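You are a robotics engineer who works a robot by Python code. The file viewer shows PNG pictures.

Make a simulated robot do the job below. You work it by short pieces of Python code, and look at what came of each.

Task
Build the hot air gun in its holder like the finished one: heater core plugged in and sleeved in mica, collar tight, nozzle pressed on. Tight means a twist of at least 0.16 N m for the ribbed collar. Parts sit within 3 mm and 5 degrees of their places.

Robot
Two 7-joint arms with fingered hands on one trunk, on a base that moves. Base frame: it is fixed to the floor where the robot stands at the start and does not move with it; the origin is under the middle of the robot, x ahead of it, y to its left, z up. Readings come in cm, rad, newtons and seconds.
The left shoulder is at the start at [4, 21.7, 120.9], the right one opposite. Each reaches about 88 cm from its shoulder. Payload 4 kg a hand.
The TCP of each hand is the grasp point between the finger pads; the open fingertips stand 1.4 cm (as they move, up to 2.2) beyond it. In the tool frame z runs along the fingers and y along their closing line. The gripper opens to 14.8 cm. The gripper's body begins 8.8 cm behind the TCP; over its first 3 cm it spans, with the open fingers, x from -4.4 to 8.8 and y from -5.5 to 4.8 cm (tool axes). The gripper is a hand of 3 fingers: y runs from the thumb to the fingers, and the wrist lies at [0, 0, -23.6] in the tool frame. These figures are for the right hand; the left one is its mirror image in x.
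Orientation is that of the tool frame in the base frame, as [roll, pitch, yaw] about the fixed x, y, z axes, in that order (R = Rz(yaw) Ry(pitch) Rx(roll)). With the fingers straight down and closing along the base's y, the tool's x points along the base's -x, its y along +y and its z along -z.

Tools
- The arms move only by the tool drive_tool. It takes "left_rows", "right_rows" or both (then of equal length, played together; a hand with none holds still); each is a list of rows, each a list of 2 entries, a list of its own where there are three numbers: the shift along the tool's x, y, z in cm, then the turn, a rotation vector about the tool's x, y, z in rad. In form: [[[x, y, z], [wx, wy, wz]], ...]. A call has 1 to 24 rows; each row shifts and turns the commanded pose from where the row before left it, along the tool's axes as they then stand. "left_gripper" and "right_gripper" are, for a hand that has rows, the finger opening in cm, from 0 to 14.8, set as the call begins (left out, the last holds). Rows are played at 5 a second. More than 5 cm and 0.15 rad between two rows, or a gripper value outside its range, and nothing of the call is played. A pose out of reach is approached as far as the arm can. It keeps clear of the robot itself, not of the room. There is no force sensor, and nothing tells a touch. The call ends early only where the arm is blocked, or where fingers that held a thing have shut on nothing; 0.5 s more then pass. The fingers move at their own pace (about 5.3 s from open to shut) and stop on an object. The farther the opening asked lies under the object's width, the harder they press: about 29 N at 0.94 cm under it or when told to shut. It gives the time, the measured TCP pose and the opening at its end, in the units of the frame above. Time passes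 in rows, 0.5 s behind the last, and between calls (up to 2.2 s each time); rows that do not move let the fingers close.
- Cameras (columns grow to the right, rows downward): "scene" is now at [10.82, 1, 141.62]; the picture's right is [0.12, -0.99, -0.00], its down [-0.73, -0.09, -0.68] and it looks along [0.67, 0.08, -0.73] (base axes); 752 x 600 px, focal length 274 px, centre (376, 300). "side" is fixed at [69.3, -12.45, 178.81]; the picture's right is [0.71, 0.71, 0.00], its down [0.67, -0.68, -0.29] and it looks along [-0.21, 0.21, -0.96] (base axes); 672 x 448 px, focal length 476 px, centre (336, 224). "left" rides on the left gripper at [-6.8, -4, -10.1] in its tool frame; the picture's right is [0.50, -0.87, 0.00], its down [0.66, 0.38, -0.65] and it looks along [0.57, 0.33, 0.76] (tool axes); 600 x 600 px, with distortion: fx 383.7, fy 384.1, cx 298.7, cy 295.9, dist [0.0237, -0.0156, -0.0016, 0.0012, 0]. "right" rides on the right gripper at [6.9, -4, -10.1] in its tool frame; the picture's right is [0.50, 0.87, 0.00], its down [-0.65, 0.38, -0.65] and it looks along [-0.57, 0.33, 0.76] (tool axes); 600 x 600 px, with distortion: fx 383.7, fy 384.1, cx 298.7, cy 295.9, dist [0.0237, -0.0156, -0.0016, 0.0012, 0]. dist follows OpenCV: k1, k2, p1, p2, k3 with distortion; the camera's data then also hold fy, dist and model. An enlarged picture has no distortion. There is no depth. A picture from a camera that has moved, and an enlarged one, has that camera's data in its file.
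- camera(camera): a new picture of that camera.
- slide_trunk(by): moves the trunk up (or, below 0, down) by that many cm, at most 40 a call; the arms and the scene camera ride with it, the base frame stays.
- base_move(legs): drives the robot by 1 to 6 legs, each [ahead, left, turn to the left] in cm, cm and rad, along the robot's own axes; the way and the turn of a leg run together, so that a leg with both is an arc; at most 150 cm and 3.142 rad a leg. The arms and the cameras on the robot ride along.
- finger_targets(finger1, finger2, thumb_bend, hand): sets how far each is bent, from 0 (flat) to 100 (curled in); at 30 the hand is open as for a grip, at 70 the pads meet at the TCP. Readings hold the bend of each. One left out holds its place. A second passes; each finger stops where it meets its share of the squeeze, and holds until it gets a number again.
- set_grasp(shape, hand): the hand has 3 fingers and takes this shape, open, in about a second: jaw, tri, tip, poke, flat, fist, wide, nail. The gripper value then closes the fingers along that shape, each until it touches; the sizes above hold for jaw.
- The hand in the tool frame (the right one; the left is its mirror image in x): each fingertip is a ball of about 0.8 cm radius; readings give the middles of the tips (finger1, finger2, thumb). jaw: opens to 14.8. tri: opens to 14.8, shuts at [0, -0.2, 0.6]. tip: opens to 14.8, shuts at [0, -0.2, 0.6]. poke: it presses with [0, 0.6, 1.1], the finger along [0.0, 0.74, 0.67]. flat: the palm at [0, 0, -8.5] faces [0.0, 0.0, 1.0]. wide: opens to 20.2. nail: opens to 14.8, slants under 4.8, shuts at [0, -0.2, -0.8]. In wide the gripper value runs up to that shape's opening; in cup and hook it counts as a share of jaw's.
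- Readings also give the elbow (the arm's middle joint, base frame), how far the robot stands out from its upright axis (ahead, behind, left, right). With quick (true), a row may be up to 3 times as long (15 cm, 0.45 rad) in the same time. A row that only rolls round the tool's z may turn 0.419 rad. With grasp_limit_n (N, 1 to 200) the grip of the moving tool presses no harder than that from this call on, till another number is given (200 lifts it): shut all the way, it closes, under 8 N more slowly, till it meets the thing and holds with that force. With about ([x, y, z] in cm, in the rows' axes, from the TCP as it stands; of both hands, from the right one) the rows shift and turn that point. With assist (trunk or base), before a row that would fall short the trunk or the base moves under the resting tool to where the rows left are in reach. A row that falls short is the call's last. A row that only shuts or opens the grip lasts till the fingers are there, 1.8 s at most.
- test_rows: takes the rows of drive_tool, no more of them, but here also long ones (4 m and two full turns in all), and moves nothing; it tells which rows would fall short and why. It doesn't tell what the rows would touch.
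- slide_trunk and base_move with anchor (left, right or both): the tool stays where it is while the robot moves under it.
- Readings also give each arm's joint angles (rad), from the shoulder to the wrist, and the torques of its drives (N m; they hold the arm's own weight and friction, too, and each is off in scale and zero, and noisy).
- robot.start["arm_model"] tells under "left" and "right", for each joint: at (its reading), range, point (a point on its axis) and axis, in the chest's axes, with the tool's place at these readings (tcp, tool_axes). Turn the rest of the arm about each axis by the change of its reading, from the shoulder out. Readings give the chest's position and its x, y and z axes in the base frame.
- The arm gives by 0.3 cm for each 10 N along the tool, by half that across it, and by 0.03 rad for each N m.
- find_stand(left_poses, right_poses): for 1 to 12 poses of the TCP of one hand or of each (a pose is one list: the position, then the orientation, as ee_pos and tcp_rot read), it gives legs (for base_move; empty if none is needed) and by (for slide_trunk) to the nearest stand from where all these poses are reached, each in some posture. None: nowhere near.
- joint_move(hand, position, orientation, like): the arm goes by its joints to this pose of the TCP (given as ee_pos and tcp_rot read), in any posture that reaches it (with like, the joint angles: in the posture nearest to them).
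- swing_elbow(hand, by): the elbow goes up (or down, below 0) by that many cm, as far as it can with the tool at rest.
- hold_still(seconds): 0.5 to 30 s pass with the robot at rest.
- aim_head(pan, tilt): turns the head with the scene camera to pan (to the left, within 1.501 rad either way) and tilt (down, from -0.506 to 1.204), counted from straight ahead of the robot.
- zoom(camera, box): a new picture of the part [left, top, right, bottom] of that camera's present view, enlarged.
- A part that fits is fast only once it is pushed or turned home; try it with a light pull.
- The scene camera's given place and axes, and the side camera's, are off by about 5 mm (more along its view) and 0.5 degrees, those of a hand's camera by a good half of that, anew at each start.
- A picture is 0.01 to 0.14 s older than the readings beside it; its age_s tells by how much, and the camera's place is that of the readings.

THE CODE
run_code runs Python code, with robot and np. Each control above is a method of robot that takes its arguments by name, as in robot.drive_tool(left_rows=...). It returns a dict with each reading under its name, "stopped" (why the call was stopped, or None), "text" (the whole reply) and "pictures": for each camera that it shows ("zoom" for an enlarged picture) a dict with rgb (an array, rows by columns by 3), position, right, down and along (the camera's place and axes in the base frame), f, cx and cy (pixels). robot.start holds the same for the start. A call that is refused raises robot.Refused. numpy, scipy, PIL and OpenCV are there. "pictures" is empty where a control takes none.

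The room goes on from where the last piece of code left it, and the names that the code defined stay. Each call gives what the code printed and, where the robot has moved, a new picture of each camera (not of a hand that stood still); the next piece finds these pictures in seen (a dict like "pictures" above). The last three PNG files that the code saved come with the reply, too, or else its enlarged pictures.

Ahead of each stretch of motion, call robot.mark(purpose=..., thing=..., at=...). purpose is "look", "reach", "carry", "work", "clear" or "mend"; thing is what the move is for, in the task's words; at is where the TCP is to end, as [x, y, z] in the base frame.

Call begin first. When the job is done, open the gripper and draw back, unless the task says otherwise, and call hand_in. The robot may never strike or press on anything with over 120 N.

Request:
begin()

```text
The code runs in /workdir/runs/start0.
clock: 0.0
left_ee_pos: [53.27, 26.47, 109.65]
left_tcp_rot: [3.141, -0.003, -3.141]
left_gripper_width: 14.76
left_shape: jaw
left_bend: [30.0, 30.0, 30.0]
left_fingertips: [[-7.14, 4.13, 0.56], [7.03, 4.09, 0.53], [0.01, -8.18, 0.63]]
left_joint angles: [1.908, 0.745, -1.707, 1.552, -2.019, 2.053, -1.459]
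left_joint torques: [16.77, -2.49, 6.58, -1.77, -0.14, 0.18, -0.13]
left_elbow: [31.52, 44.27, 130.09]
right_ee_pos: [42.61, -15.32, 108.98]
right_tcp_rot: [3.14, -0.002, 3.141]
right_gripper_width: 14.79
right_shape: jaw
right_bend: [30.0, 30.0, 30.0]
right_fingertips: [[7.09, 4.13, 0.57], [-7.16, 4.06, 0.65], [-0.01, -8.13, 0.58]]
right_joint angles: [1.7, 0.648, -1.333, 2.009, -2.166, 2.274, 2.149]
right_joint torques: [15.85, -1.32, 4.93, -3.7, -0.08, 0.06, -0.11]
right_elbow: [34.44, -41.28, 125.31]
trunk travel left (down, up): [-38.0, 12.6]
robot x, y, heading: [-0.33, -0.15, 0.003]
stands out: [62.7, 27.6, 51.5, 48.2]
chest position: [0.6, 0.03, 120.96]
chest axes: [[1.0, 0.0, -0.0047], [0.0, 1.0, -0.0003], [0.0047, 0.0003, 1.0]]
head pan, tilt: [0.117, 0.82]
at 0 s; pictures: scene, right, left, side
```

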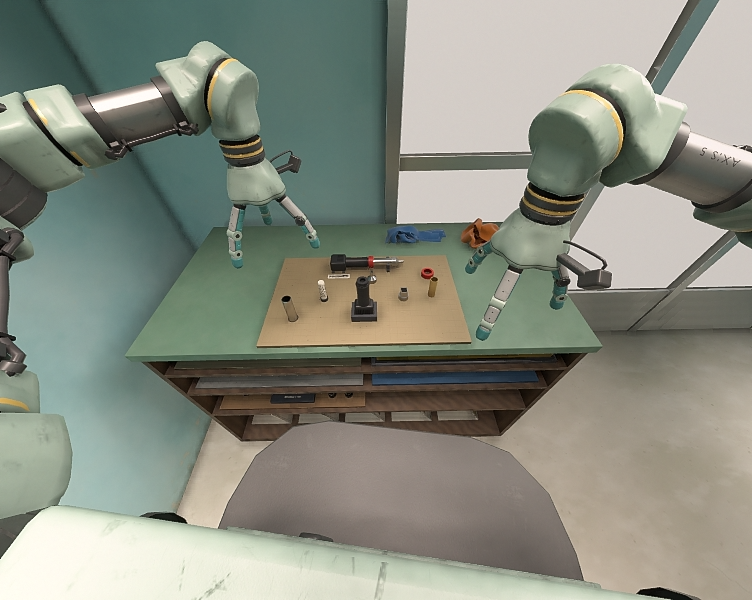

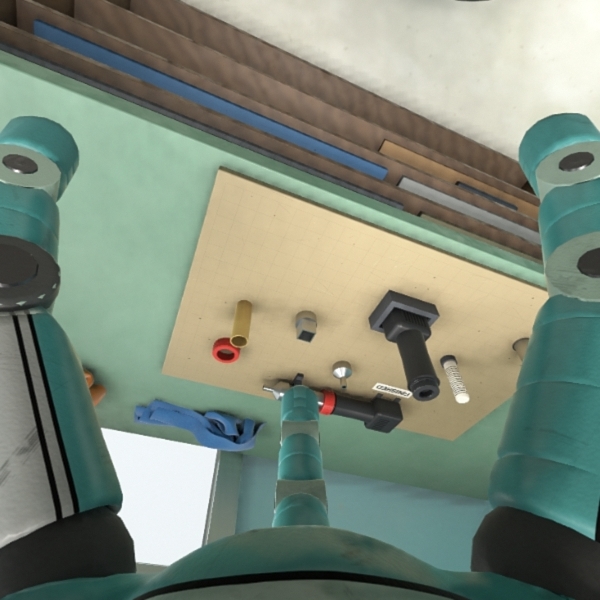

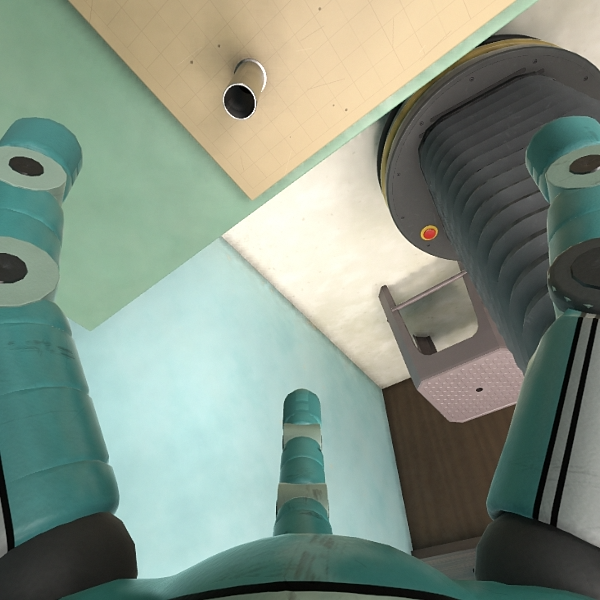

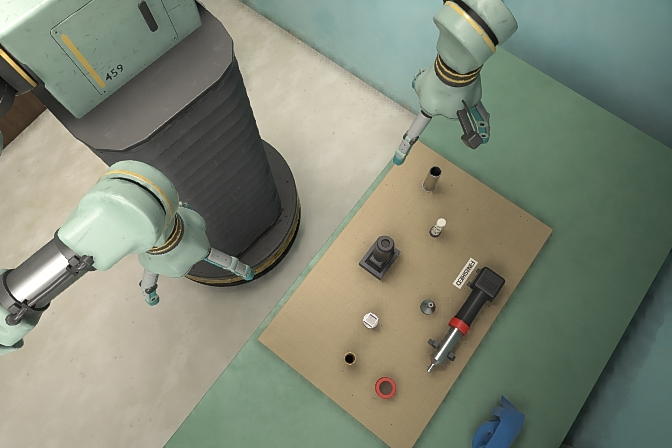

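```python
from PIL import Image
import os, json
print(os.getcwd())
print(robot.start.keys())
print(robot.start['arm_model'])
for k,v in robot.start['pictures'].items():
    print(k,{a:b for a,b in v.items() if a!='rgb'})
z1=robot.zoom(camera='scene',box=[270,240,450,340])
z2=robot.zoom(camera='side',box=[320,150,540,420])
z3=robot.zoom(camera='right',box=[190,260,550,460])
for z in (z1,z2,z3):
    p=z['pictures']['zoom']; print(p['rgb'].shape,{a:b for a,b in p.items() if a!='rgb'})
```

```text
/workdir/runs/start0
dict_keys(['stopped', 'text', 'clock', 'left_ee_pos', 'left_tcp_rot', 'left_gripper_width', 'left_shape', 'left_bend', 'left_fingertips', 'left_joint angles', 'left_joint torques', 'left_elbow', 'right_ee_pos', 'right_tcp_rot', 'right_gripper_width', 'right_shape', 'right_bend', 'right_fingertips', 'right_joint angles', 'right_joint torques', 'right_elbow', 'trunk travel left (down, up)', 'robot x, y, heading', 'stands out', 'chest position', 'chest axes', 'head pan, tilt', 'pictures', 'arm_model'])
{'left': {'at': [1.90852, 0.74526, -1.70606, 1.55195, -2.01865, 2.05268, -1.4591], 'range': [[-1.15192, 2.96706], [-0.40143, 2.56563], [-2.56563, 2.56563], [0.03491, 2.51327], [-2.86234, 2.86234], [-2.86234, 2.86234], [-3.00197, 3.00197]], 'point': [[3.43, 14.6, 0.1], [3.43, 21.62, 0.11], [11.02, 29.04, 2.81], [30.76, 44.19, 9.42], [38.94, 39.91, 11.07], [52.0, 26.4, 13.02], [52.04, 26.4, 7.52]], 'axis': [[0.0, -1.0, -0.0003], [-0.3357, -0.0003, 0.942], [-0.6923, -0.6781, -0.247], [0.2465, 0.0994, -0.964], [-0.6911, 0.7154, -0.103], [0.0922, 0.8604, 0.5013], [-0.0084, -0.0004, 1.0]], 'slides': [False, False, False, False, False, False, False], 'tcp': [52.19, 26.41, -10.55], 'tool_axes': [[-1.0, -0.0002, -0.0084], [-0.0002, 1.0, 0.0004], [0.0084, 0.0004, -1.0]]}, 'right':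 {'at': [1.69925, 0.64787, -1.33343, 2.00975, -2.16613, 2.27416, 2.14798], 'range': [[-1.15192, 2.96706], [-0.40143, 2.56563], [-2.56563, 2.56563], [0.03491, 2.51327], [-2.86234, 2.86234], [-2.86234, 2.86234], [-3.00197, 3.00197]], 'point': [[3.43, -14.68, 0.09], [3.43, -21.7, 0.09], [12.09, -28.31, 1.25], [33.95, -41.41, 4.89], [38.25, -33.54, 7.68], [41.31, -15.45, 12.15], [41.35, -15.45, 6.65]], 'axis': [[0.0, -1.0, -0.0003], [0.1328, 0.0003, -0.9911], [0.7904, -0.6035, 0.1057], [-0.2697, -0.1878, 0.9445], [0.1621, 0.958, 0.2367], [-0.4685, 0.7259, -0.5036], [0.0082, 0.0006, -1.0]], 'slides': [False, False, False, False, False, False, False], 'tcp': [41.5, -15.44, -11.42], 'tool_axes': [[-1.0, -0.0002, -0.0082], [-0.0002, 1.0, 0.0006], [0.0082, 0.0006, -1.0]]}}
scene {'position': array([ 10.82,   1.  , 141.62]), 'right': array([ 1.169e-01, -9.931e-01, -2.000e-04]), 'down': array([-0.7292, -0.0857, -0.6789]), 'along': array([ 0.6742,  0.0795, -0.7342]), 'f': 273.8, 'cx': 376.0, 'cy': 300.0, 'age_s': 0.097}
right {'position': array([ 35.85, -19.39, 119.22]), 'right': array([-5.010e-01,  8.654e-01,  7.000e-04]), 'down': array([0.6557, 0.3791, 0.6528]), 'along': array([ 0.5648,  0.3275, -0.7574]), 'f': 383.7, 'cx': 298.7, 'cy': 295.9, 'fy': 384.1, 'dist': array([ 0.0237, -0.0156, -0.0016,  0.0012,  0.    ]), 'model': 'radial', 'age_s': 0.098}
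left {'position': array([ 60.14,  22.52, 119.83]), 'right': array([-0.4992, -0.8665,  0.0012]), 'down': array([-0.6542,  0.3779,  0.6551]), 'along': array([-0.5681,  0.3263, -0.7555]), 'f': 383.7, 'cx': 298.7, 'cy': 295.9, 'fy': 384.1, 'dist': array([ 0.0237, -0.0156, -0.0016,  0.0012,  0.    ]), 'model': 'radial', 'age_s': 0.099}
side {'position': array([ 69.3 , -12.45, 178.81]), 'right': array([0.7088, 0.7054, 0.    ]), 'down': array([ 0.6742, -0.6775, -0.2939]), 'along': array([-0.2073,  0.2083, -0.9558]), 'f': 475.7, 'cx': 336.0, 'cy': 224.0, 'age_s': 0.12}
(600, 752, 3) {'position': array([ 10.82,   1.  , 141.62]), 'right': array([ 1.169e-01, -9.931e-01, -2.000e-04]), 'down': array([-0.7292, -0.0857, -0.6789]), 'along': array([ 0.6742,  0.0795, -0.7342]), 'f': 1143.8, 'cx': 442.8, 'cy': 341.8, 'age_s': 0.097}
(448, 672, 3) {'position': array([ 69.3 , -12.45, 178.81]), 'right': array([0.7088, 0.7054, 0.    ]), 'down': array([ 0.6742, -0.6775, -0.2939]), 'along': array([-0.2073,  0.2083, -0.9558]), 'f': 789.3, 'cx': 180.0, 'cy': 122.8, 'age_s': 0.12}
(600, 600, 3) {'position': array([ 35.85, -19.39, 119.22]), 'right': array([-5.010e-01,  8.654e-01,  7.000e-04]), 'down': array([0.6557, 0.3791, 0.6528]), 'along': array([ 0.5648,  0.3275, -0.7574]), 'f': 643.8, 'cx': 182.2, 'cy': 192.7, 'age_s': 0.098}
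at 0 s; pictures: 002_zoom.png, 003_zoom.png, 004_zoom.png
```

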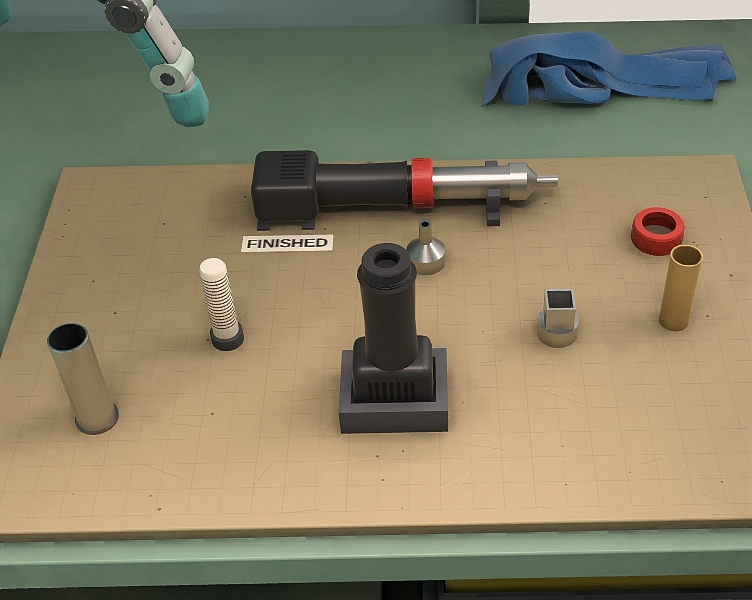

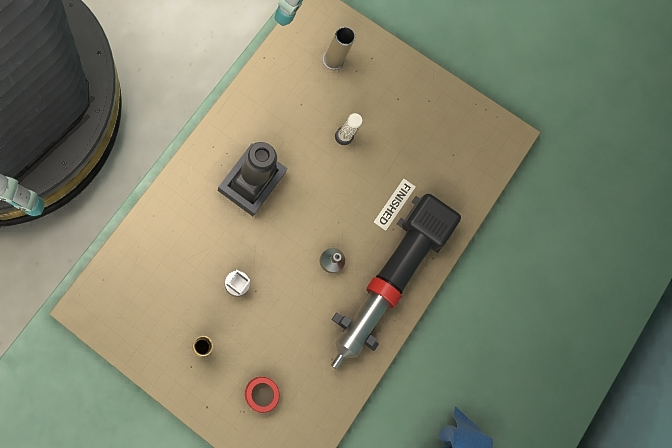

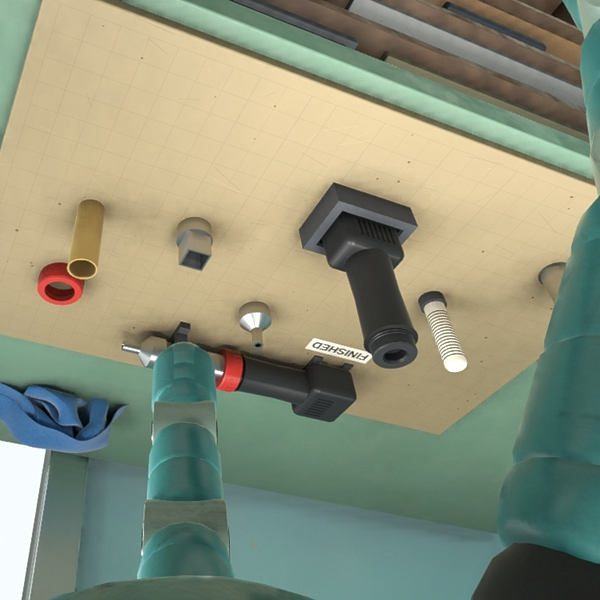

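```python
import cv2
Z={}
def zoom(cam,cx,cy,w,name=None):
    W,H={'scene':(752,600),'side':(672,448),'left':(600,600),'right':(600,600)}[cam]
    h=w*H/W
    p=robot.zoom(camera=cam,box=[cx-w/2,cy-h/2,cx+w/2,cy+h/2])['pictures']['zoom']
    if name: Z[name]=p
    return p
def save(p,fn,s=1):
    im=p['rgb'] if isinstance(p,dict) else p
    if s!=1: im=cv2.resize(im,None,fx=s,fy=s,interpolation=cv2.INTER_CUBIC)
    Image.fromarray(im).save(fn)
save(zoom('scene',366,272,90,'sc_fin'),'a.png',1.5)
save(zoom('scene',364,298,75,'sc_body'),'b.png',1.5)
save(zoom('scene',305,300,70,'sc_left'),'c.png',1.5)
```

```text
at 0 s; pictures: a.png, b.png, c.png
```

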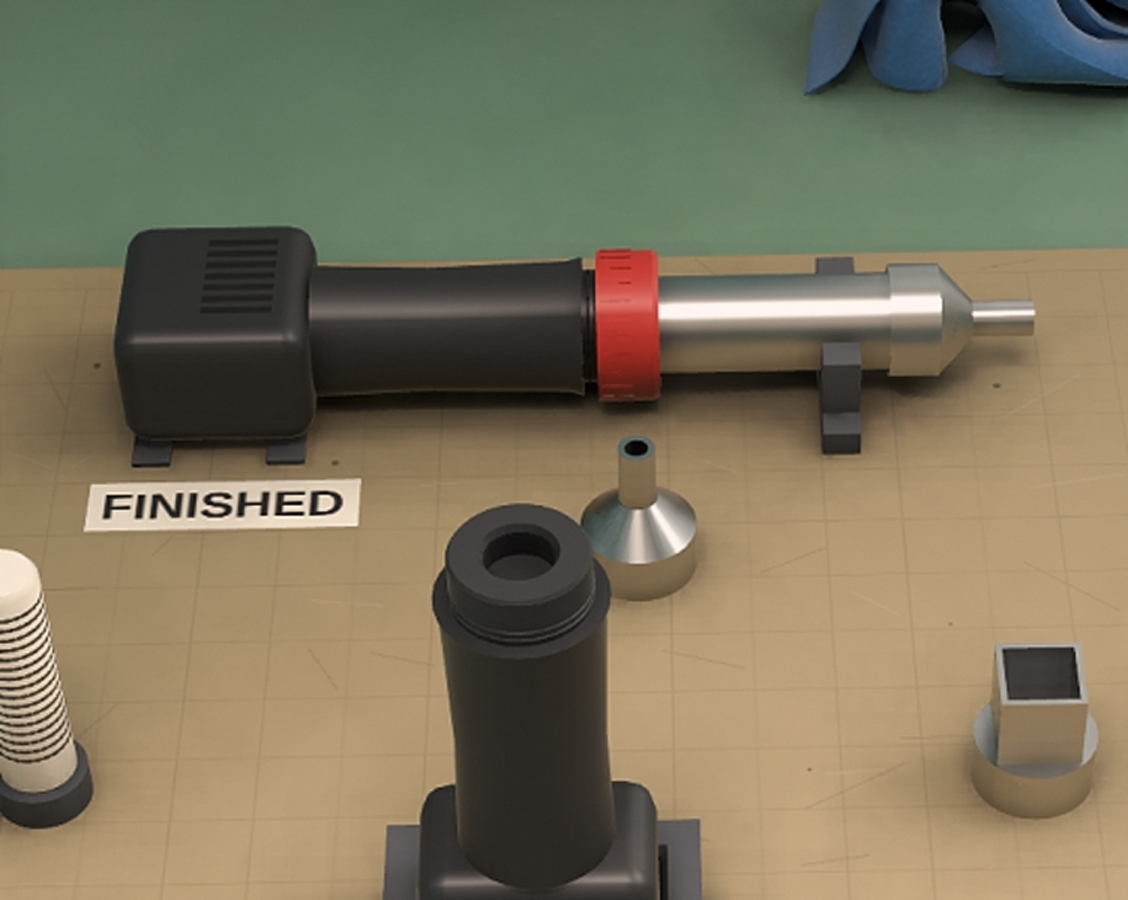

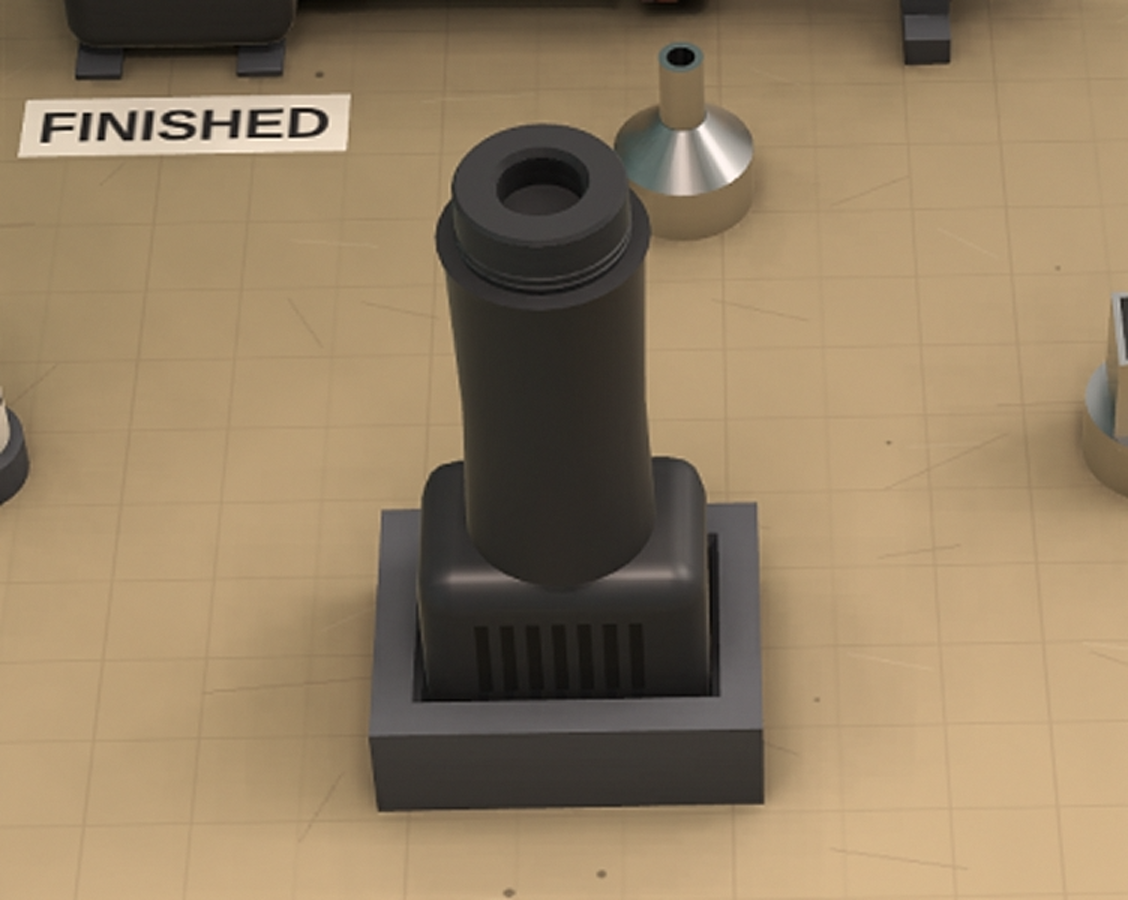

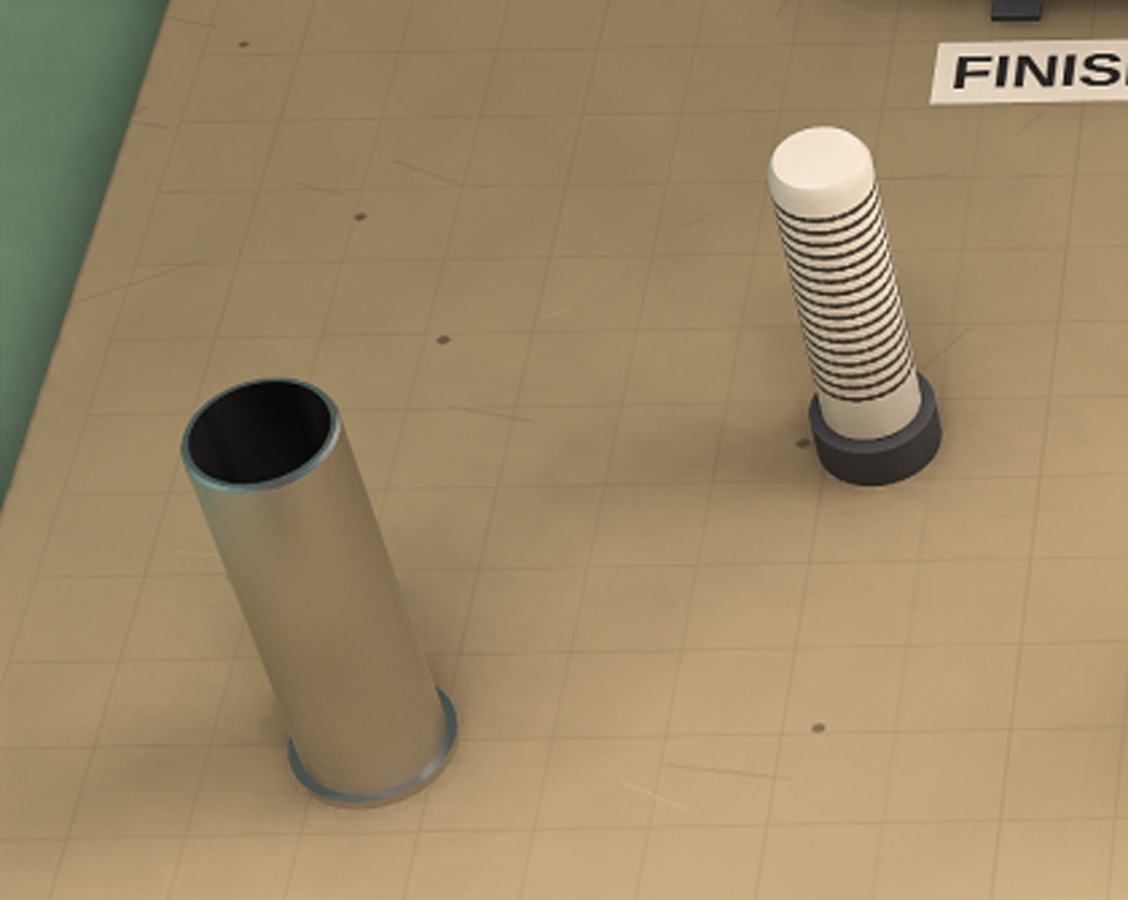

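```python
save(zoom('right',435,375,90,'r_body'),'a.png',1.5)
save(zoom('side',382,255,75,'sd_body'),'b.png',1.5)
save(zoom('scene',415,285,70,'sc_right'),'c.png',1.5)
```

```text
at 0 s; pictures: a.png, b.png, c.png
```

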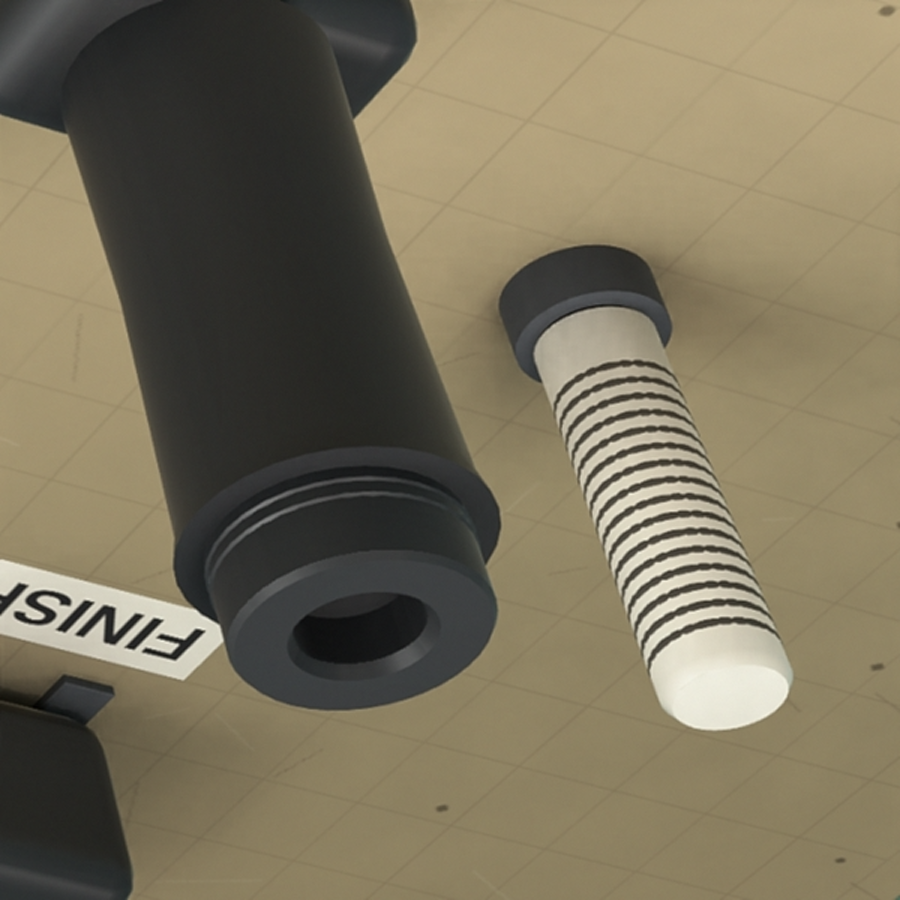

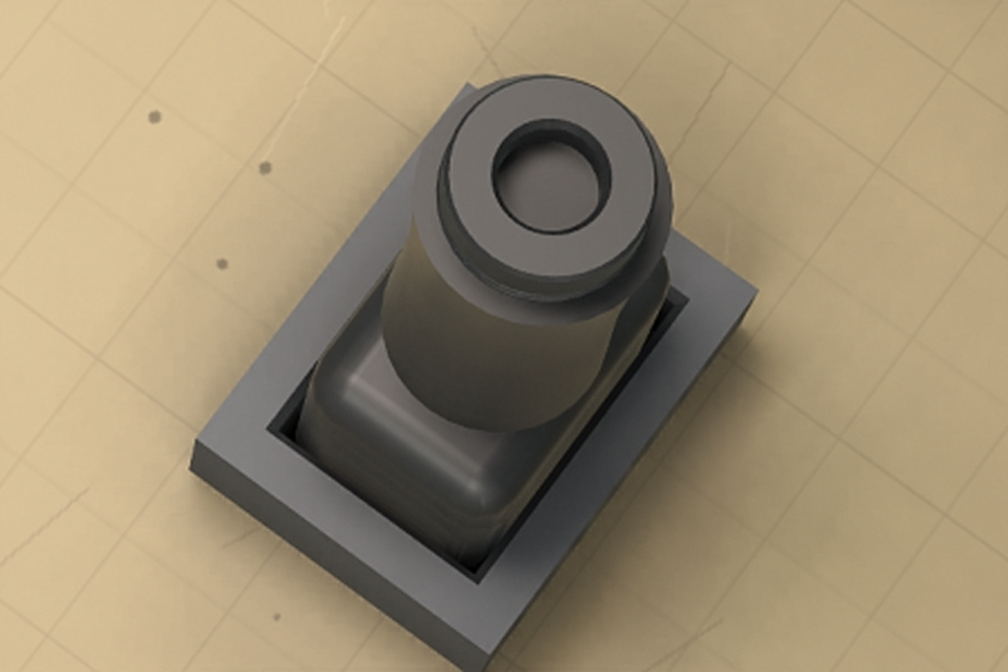

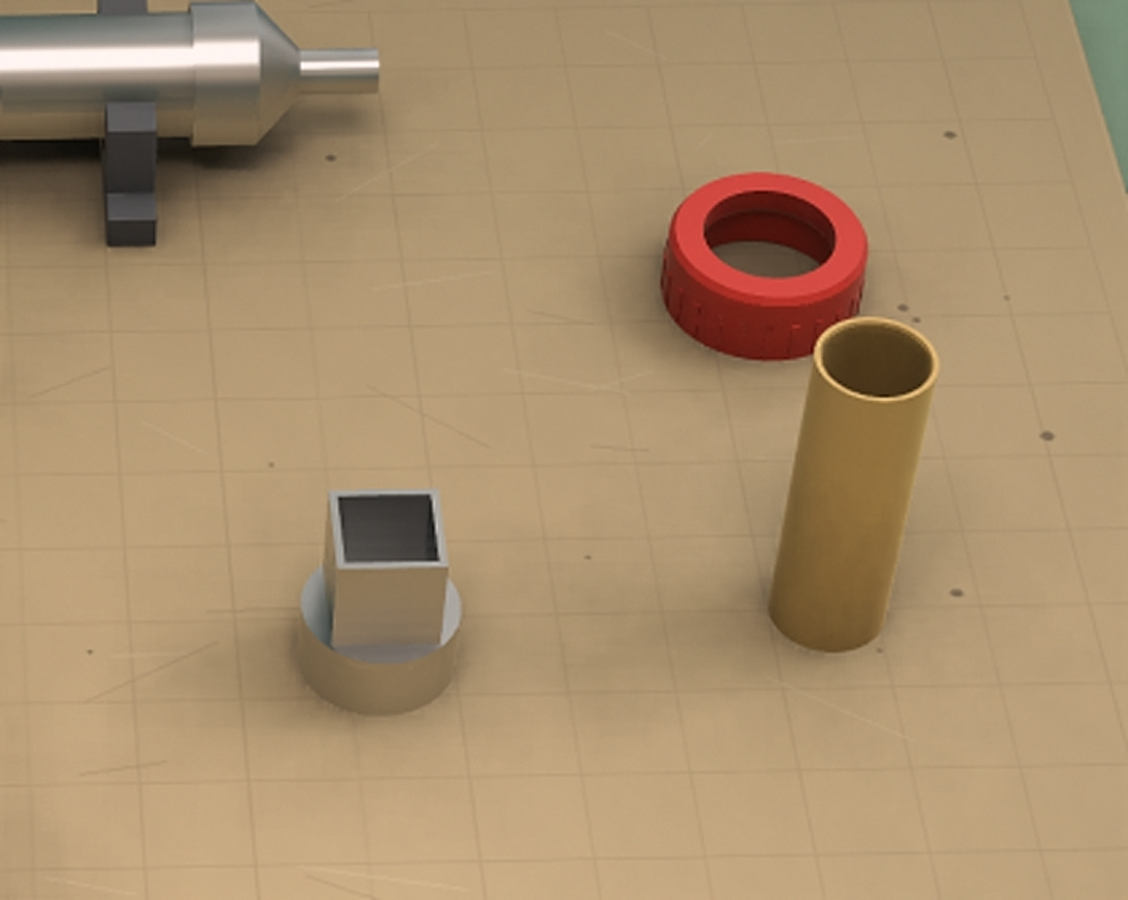

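```python
from scipy.spatial.transform import Rotation as Rot
from scipy.optimize import least_squares
np.set_printoptions(precision=3,suppress=True,linewidth=160)
def camR(p):
    M=np.array([p['right'],p['down'],p['along']],float).T
    U,S,Vt=np.linalg.svd(M); return U@Vt
def ray(p,u,v):
    if 'dist' in p and p.get('dist') is not None:
        K=np.array([[p['f'],0,p['cx']],[0,p['fy'],p['cy']],[0,0,1]])
        x,y=cv2.undistortPoints(np.array([[[u,v]]],float),K,np.array(p['dist']))[0,0]
    else:
        x,y=(u-p['cx'])/p['f'],(v-p['cy'])/p['f']
    d=camR(p)@np.array([x,y,1.]); return np.array(p['position'],float),d/np.linalg.norm(d)
def proj(p,X):
    X=np.asarray(X,float); c=(X-np.array(p['position']))@camR(p)
    x=c[...,0]/c[...,2]; y=c[...,1]/c[...,2]
    if 'dist' in p and p.get('dist') is not None:
        k1,k2,p1,p2,k3=p['dist']; r2=x*x+y*y; k=1+k1*r2+k2*r2*r2
        x,y=x*k+2*p1*x*y+p2*(r2+2*x*x),y*k+p1*(r2+2*y*y)+2*p2*x*y
        return np.stack([x*p['f']+p['cx'],y*p['fy']+p['cy']],-1)
    return np.stack([x*p['f']+p['cx'],y*p['f']+p['cy']],-1)
def tri(rs):
    A=np.zeros((3,3));b=np.zeros(3)
    for o,d in rs:
        M=np.eye(3)-np.outer(d,d);A+=M;b+=M@o
    X=np.linalg.solve(A,b)
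    return X,[round(float(np.linalg.norm(np.cross(X-o,d))),3) for o,d in rs]
def onz(p,u,v,z):
    o,d=ray(p,u,v); return o+d*(z-o[2])/d[2]
P1,P2,P3=[z['pictures']['zoom'] for z in (z1,z2,z3)]
S=robot.start['pictures']
print('body top',tri([ray(P1,386,260),ray(P2,262,155),ray(P3,395,355)]))
print('core top',tri([ray(P1,213,266),ray(P2,355,120),ray(P3,456,365)]))
print('mica top',tri([ray(P1,686,256),ray(P2,203,346),ray(P3,82,269)]))
print('collar top',tri([ray(P1,659,222),ray(P2,262,395),ray(P3,60,290)]))
print('nozzle top',tri([ray(P1,425,224),ray(P2,337,257),ray(P3,259,345)]))
print('tube top',tri([ray(P1,68,337),ray(P2,344,35),ray(S['left'],239,101)]))
print('board corner far left',tri([ray(P1,64,168),ray(P2,540,132),ray(P3,440,434)]))
print('board corner near right',tri([ray(S['scene'],471,341),ray(P2,51,314),ray(S['right'],219,168)]))
print('board corner near left',tri([ray(S['scene'],257,345),ray(S['left'],251,198)]))
```

```text
body top (array([59.849, 10.061, 94.548]), [0.343, 0.434, 0.457])
core top (array([64.14 , 22.629, 88.556]), [0.397, 0.397, 0.451])
mica top (array([69.523, -8.789, 87.974]), [0.318, 0.421, 0.57])
collar top (array([78.109, -7.677, 83.254]), [0.468, 0.456, 0.708])
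nozzle top (array([73.587,  9.674, 85.351]), [0.373, 0.47, 0.59])
tube top (array([55.996, 29.618, 89.733]), [0.149, 0.555, 0.491])
board corner far left (array([81.658, 41.045, 81.264]), [0.362, 0.433, 0.542])
board corner near right (array([ 53.945, -18.874,  81.451]), [0.379, 0.374, 0.657])
board corner near left (array([46.282, 36.182, 82.073]), [0.162, 0.162])
at 0 s; pictures: none, as the robot has not moved
```

```python
def tiles(cam,x0,y0,x1,y1,w):
    W,H={'scene':(752,600),'side':(672,448),'left':(600,600),'right':(600,600)}[cam]
    h=w*H/W; out=[]
    nx=max(1,int(np.ceil((x1-x0-w)/(w*0.9)))+1); ny=max(1,int(np.ceil((y1-y0-h)/(h*0.9)))+1)
    for cx in np.linspace(x0+w/2,x1-w/2,nx):
        for cy in np.linspace(y0+h/2,y1-h/2,ny):
            out.append(zoom(cam,cx,cy,w))
    return out
T0={'scene':tiles('scene',250,245,475,350,110),'side':tiles('side',255,135,555,448,112),
    'right':tiles('right',160,160,555,445,105),'left':tiles('left',90,0,520,205,150)}
print({k:len(v) for k,v in T0.items()})
def ortho(ps,z,x0=42,x1=94,y0=-22,y1=44,res=0.05):
    xs=np.arange(x1,x0,-res); ys=np.arange(y1,y0,-res)
    G=np.stack(list(np.meshgrid(xs,ys,indexing='ij'))+[np.full((len(xs),len(ys)),z)],-1)
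    out=np.zeros(G.shape,np.uint8); best=np.full(G.shape[:2],0.)
    for p in ps:
        uv=(proj(p,G)).astype(np.float32); H,W=p['rgb'].shape[:2]
        m=np.minimum(np.minimum(uv[...,0],W-1-uv[...,0]),np.minimum(uv[...,1],H-1-uv[...,1]))
        im=cv2.remap(p['rgb'],uv[...,0],uv[...,1],cv2.INTER_LINEAR)
        k=m>best; out[k]=im[k]; best[k]=m[k]
    return out
for k,f in zip(['scene','side','right'],'abc'):
    save(ortho(T0[k],81.4),f+'.png')
```

```text
{'scene': 6, 'side': 15, 'right': 15, 'left': 8}
at 0 s; pictures: a.png, b.png, c.png
```

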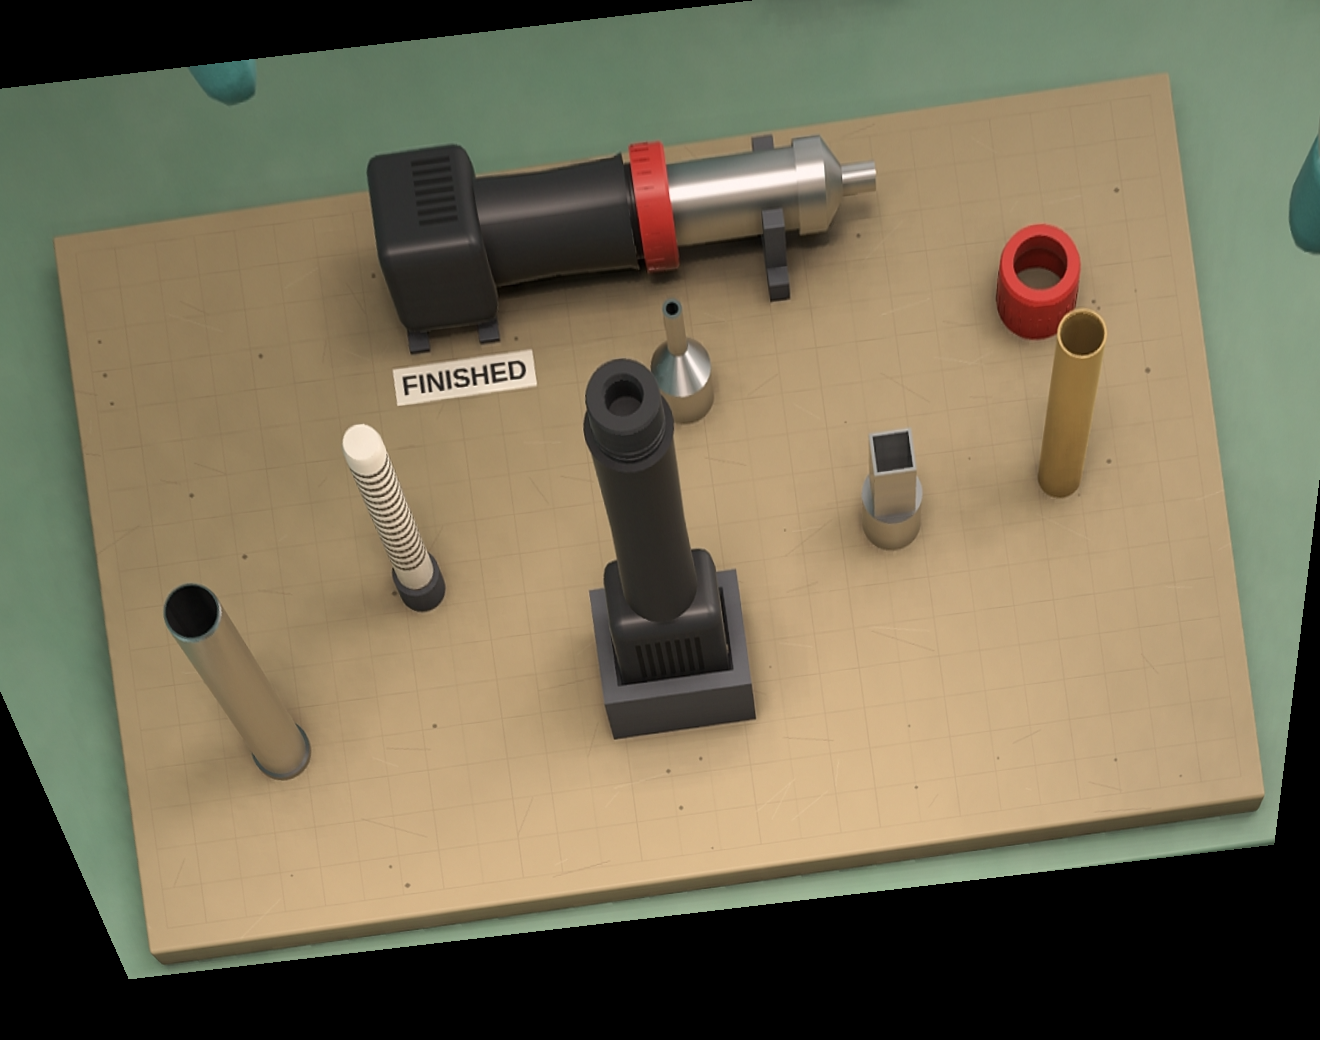

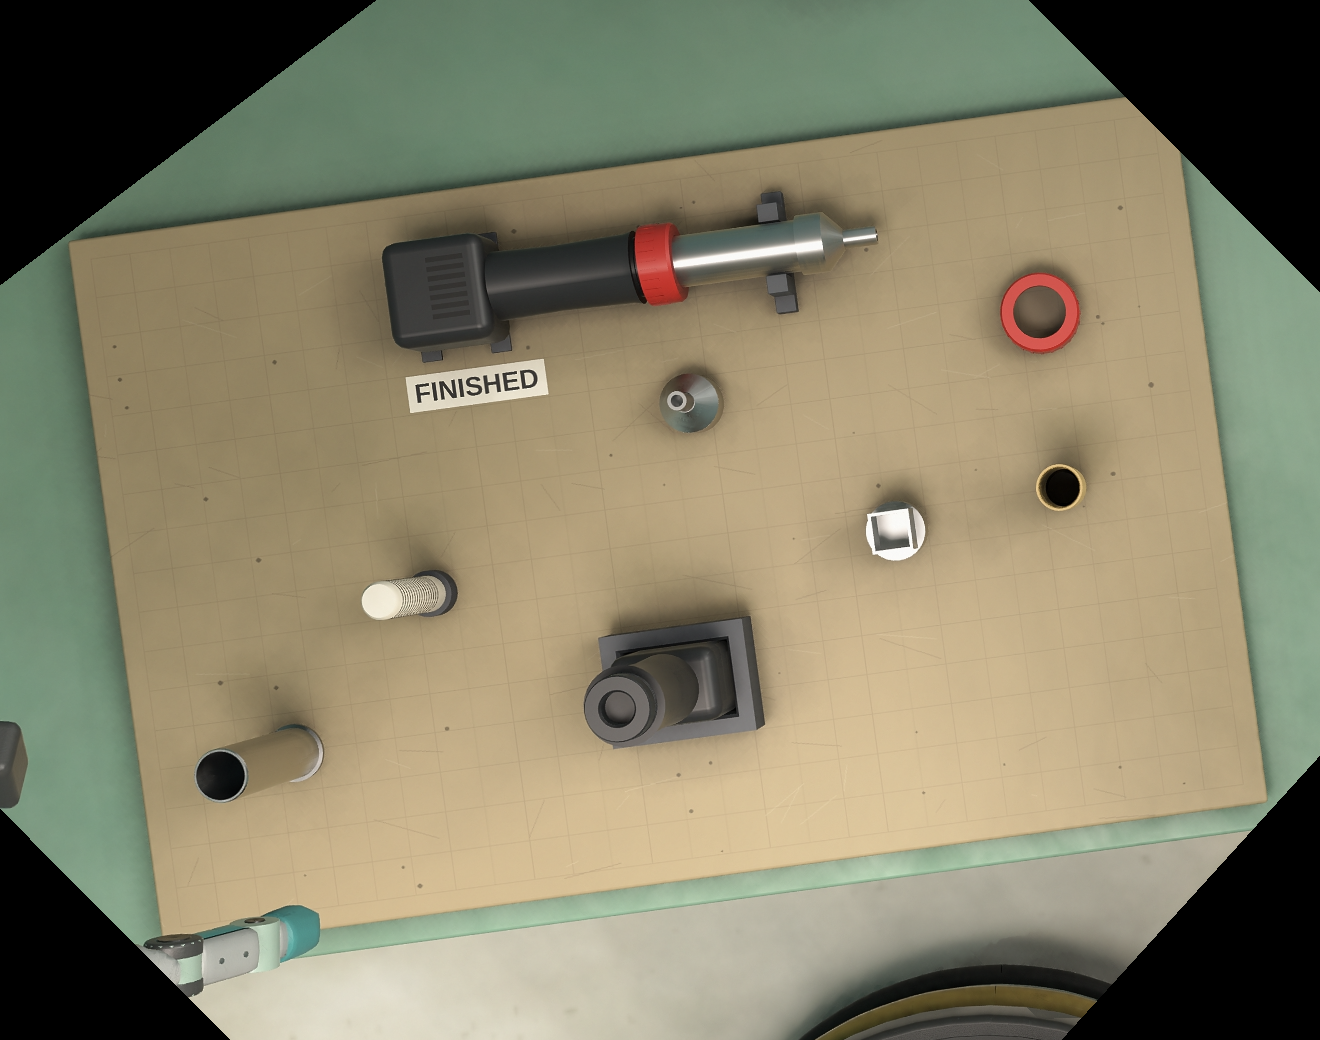

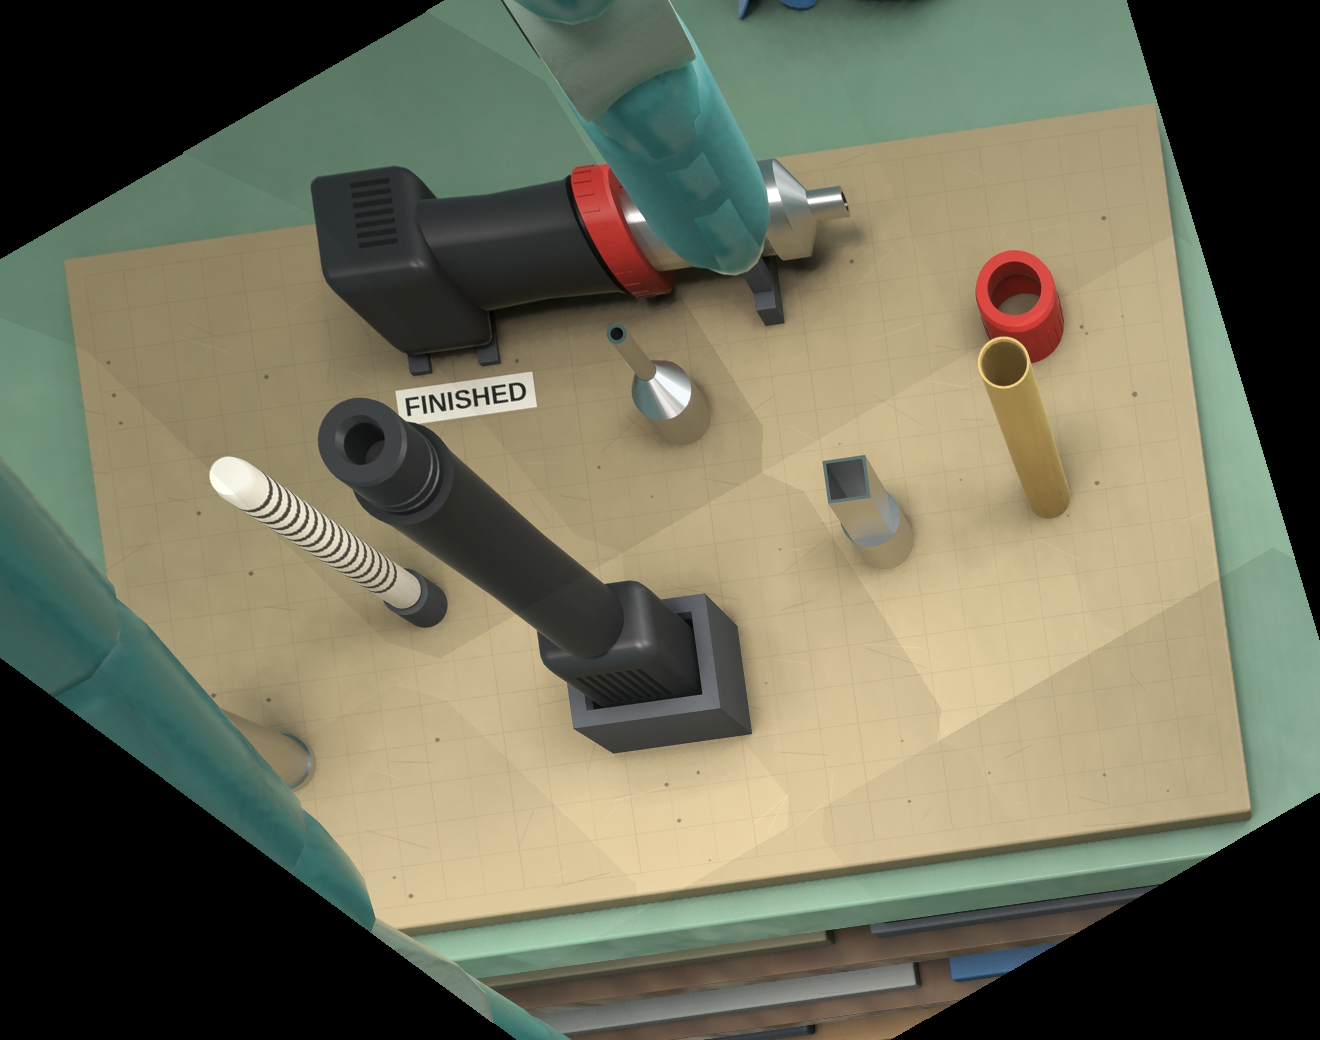

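```python
from scipy import ndimage as ndi
def blobs(ps,z,res=0.025,x1=94,y1=44,thr=0.10):
    im=ortho(ps,z,res=res); g=im.astype(np.float32).mean(-1)+1
    bg=cv2.medianBlur(im,25).astype(np.float32); bgg=bg.mean(-1)+1
    d=cv2.GaussianBlur(1-g/bgg,(0,0),1.5)
    mx=(d==ndi.maximum_filter(d,15))&(d>thr)&(bg[...,0]>bg[...,2]+15)&(bg[...,0]>90)&(bg[...,1]>0.7*bg[...,0])
    out=[]
    yy,xx=np.mgrid[-14:15,-14:15]; rr=np.hypot(yy,xx)
    for i,j in zip(*np.nonzero(mx)):
        w=d[i-14:i+15,j-14:j+15]
        if w.shape!=(29,29): continue
        if np.abs(w[(rr>10)&(rr<14)]).max()>0.35*d[i,j]+0.02: continue
        ww=np.clip(w-0.3*d[i,j],0,None)*(rr<9)
        ci=i+(ww*yy).sum()/ww.sum(); cj=j+(ww*xx).sum()/ww.sum()
        out.append([x1-ci*res,y1-cj*res,z])
    return np.array(out)
B0={k:blobs(T0[k],81.4) for k in T0}
print({k:len(v) for k,v in B0.items()})
spots=B0['side'].copy()
def match(B,spots,tol=1.5):
    # robust translation, then affine
    D=spots[None,:,:2]-B[:,None,:2]; c=D[np.linalg.norm(D,axis=-1)<tol]
    if len(c)==0: return []
    sc=[(np.linalg.norm(c-t,axis=1)<0.35).sum() for t in c]; t=c[np.argmax(sc)]
    Q=B[:,:2]+t
    for th in (0.4,0.3,0.2,0.15):
        E=np.linalg.norm(spots[None,:,:2]-Q[:,None],axis=-1); j=E.argmin(1); ok=E.min(1)<th
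        if ok.sum()>=6:
            A=np.c_[B[:,:2],np.ones(len(B))]; M=np.linalg.lstsq(A[ok],spots[j[ok],:2],rcond=None)[0]; Q=A@M
    return [(i,j[i]) for i in np.nonzero(ok)[0]]
views=[]
def addview(cam,ps,B):
    m=match(B,spots); p=ps[0]
    R=camR(p); o=np.array(p['position'],float)
    c=(B[[i for i,j in m]]-o)@R
    return dict(cam=cam,R=R,o=o,xy=c[:,:2]/c[:,2:],idx=np.array([j for i,j in m]))
for k in T0:
    views.append(addview(k,T0[k],B0[k])); print(k,len(views[-1]['idx']))
CAMS=['scene','side','right','left']
def BA(views,verbose=True):
    global CAL,ZB,spots
    n=len(spots); nv=len(views)
    def unpack(x):
        return x[:24].reshape(4,6),x[24],x[25:25+2*n].reshape(n,2),x[25+2*n:].reshape(nv,6)
    def res(x):
        C,zb,sp,V=unpack(x); X=np.c_[sp,np.full(n,zb)]; r=[]
        for v,e in zip(views,V):
            c=C[CAMS.index(v['cam'])]+e
            R=v['R']@Rot.from_rotvec(c[3:]).as_matrix(); o=v['o']+v['R']@c[:3]
            q=(X[v['idx']]-o)@R
            r.append(((q[:,:2]/q[:,2:]-v['xy'])*q[:,2:]/0.012).ravel())
            r.append(e/(np.array([.03]*3+[.001]*3) if v['cam']!='side' else 1e-5))
        r.append((C[:2]/np.array([.4,.4,.7,.006,.006,.006])).ravel()); r.append((C[2:]/np.array([.2,.2,.35,.0035,.0035,.0035])).ravel())
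        r.append((sp-spots[:,:2]).ravel()/50)
        return np.concatenate(r)
    x0=np.r_[np.zeros(24),81.4,spots[:,:2].ravel(),np.zeros(6*nv)]
    s=least_squares(res,x0,x_scale='jac',loss='soft_l1',f_scale=2.5)
    C,zb,sp,V=unpack(s.x); CAL=dict(zip(CAMS,C)); ZB=zb; spots=np.c_[sp,np.full(n,zb)]
    for v,e in zip(views,V): v['e']=e
    cov=np.linalg.inv(s.jac.T@s.jac); sd=np.sqrt(np.diag(cov))
    if verbose:
        print('zb',zb,sd[24],'spot sd',sd[25:27],'rms',np.sqrt(np.mean(s.fun**2)),np.abs(s.fun).max())
        for k in CAMS: print(k,CAL[k][:3],np.degrees(CAL[k][3:]))
BA(views)
def cal(p,cam,e=0):
    c=CAL[cam]+e; R0=camR(p); R=R0@Rot.from_rotvec(c[3:]).as_matrix()
    q=dict(p); q['position']=np.array(p['position'])+R0@c[:3]; q['right'],q['down'],q['along']=R.T
    return q
save(ortho([cal(p,'left') for p in T0['left']],ZB),'a.png')
save(ortho([cal(p,'side') for p in T0['side']],ZB),'b.png')
```

```text
{'scene': 38, 'side': 38, 'right': 38, 'left': 7}
scene 28
side 38
right 30
left 6
zb 81.49800389353223 0.2718080951904832 spot sd [0.253 0.187] rms 0.19855458072417567 1.2590710873811157
scene [0.166 0.341 0.502] [-0.159 -0.433  0.358]
side [ 0.029 -0.455  0.394] [ 0.269  0.11  -0.052]
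right [-0.015 -0.014 -0.226] [-0.086  0.15   0.204]
left [-0.075 -0.066 -0.356] [ 0.094 -0.033 -0.099]
at 0 s; pictures: a.png, b.png
```

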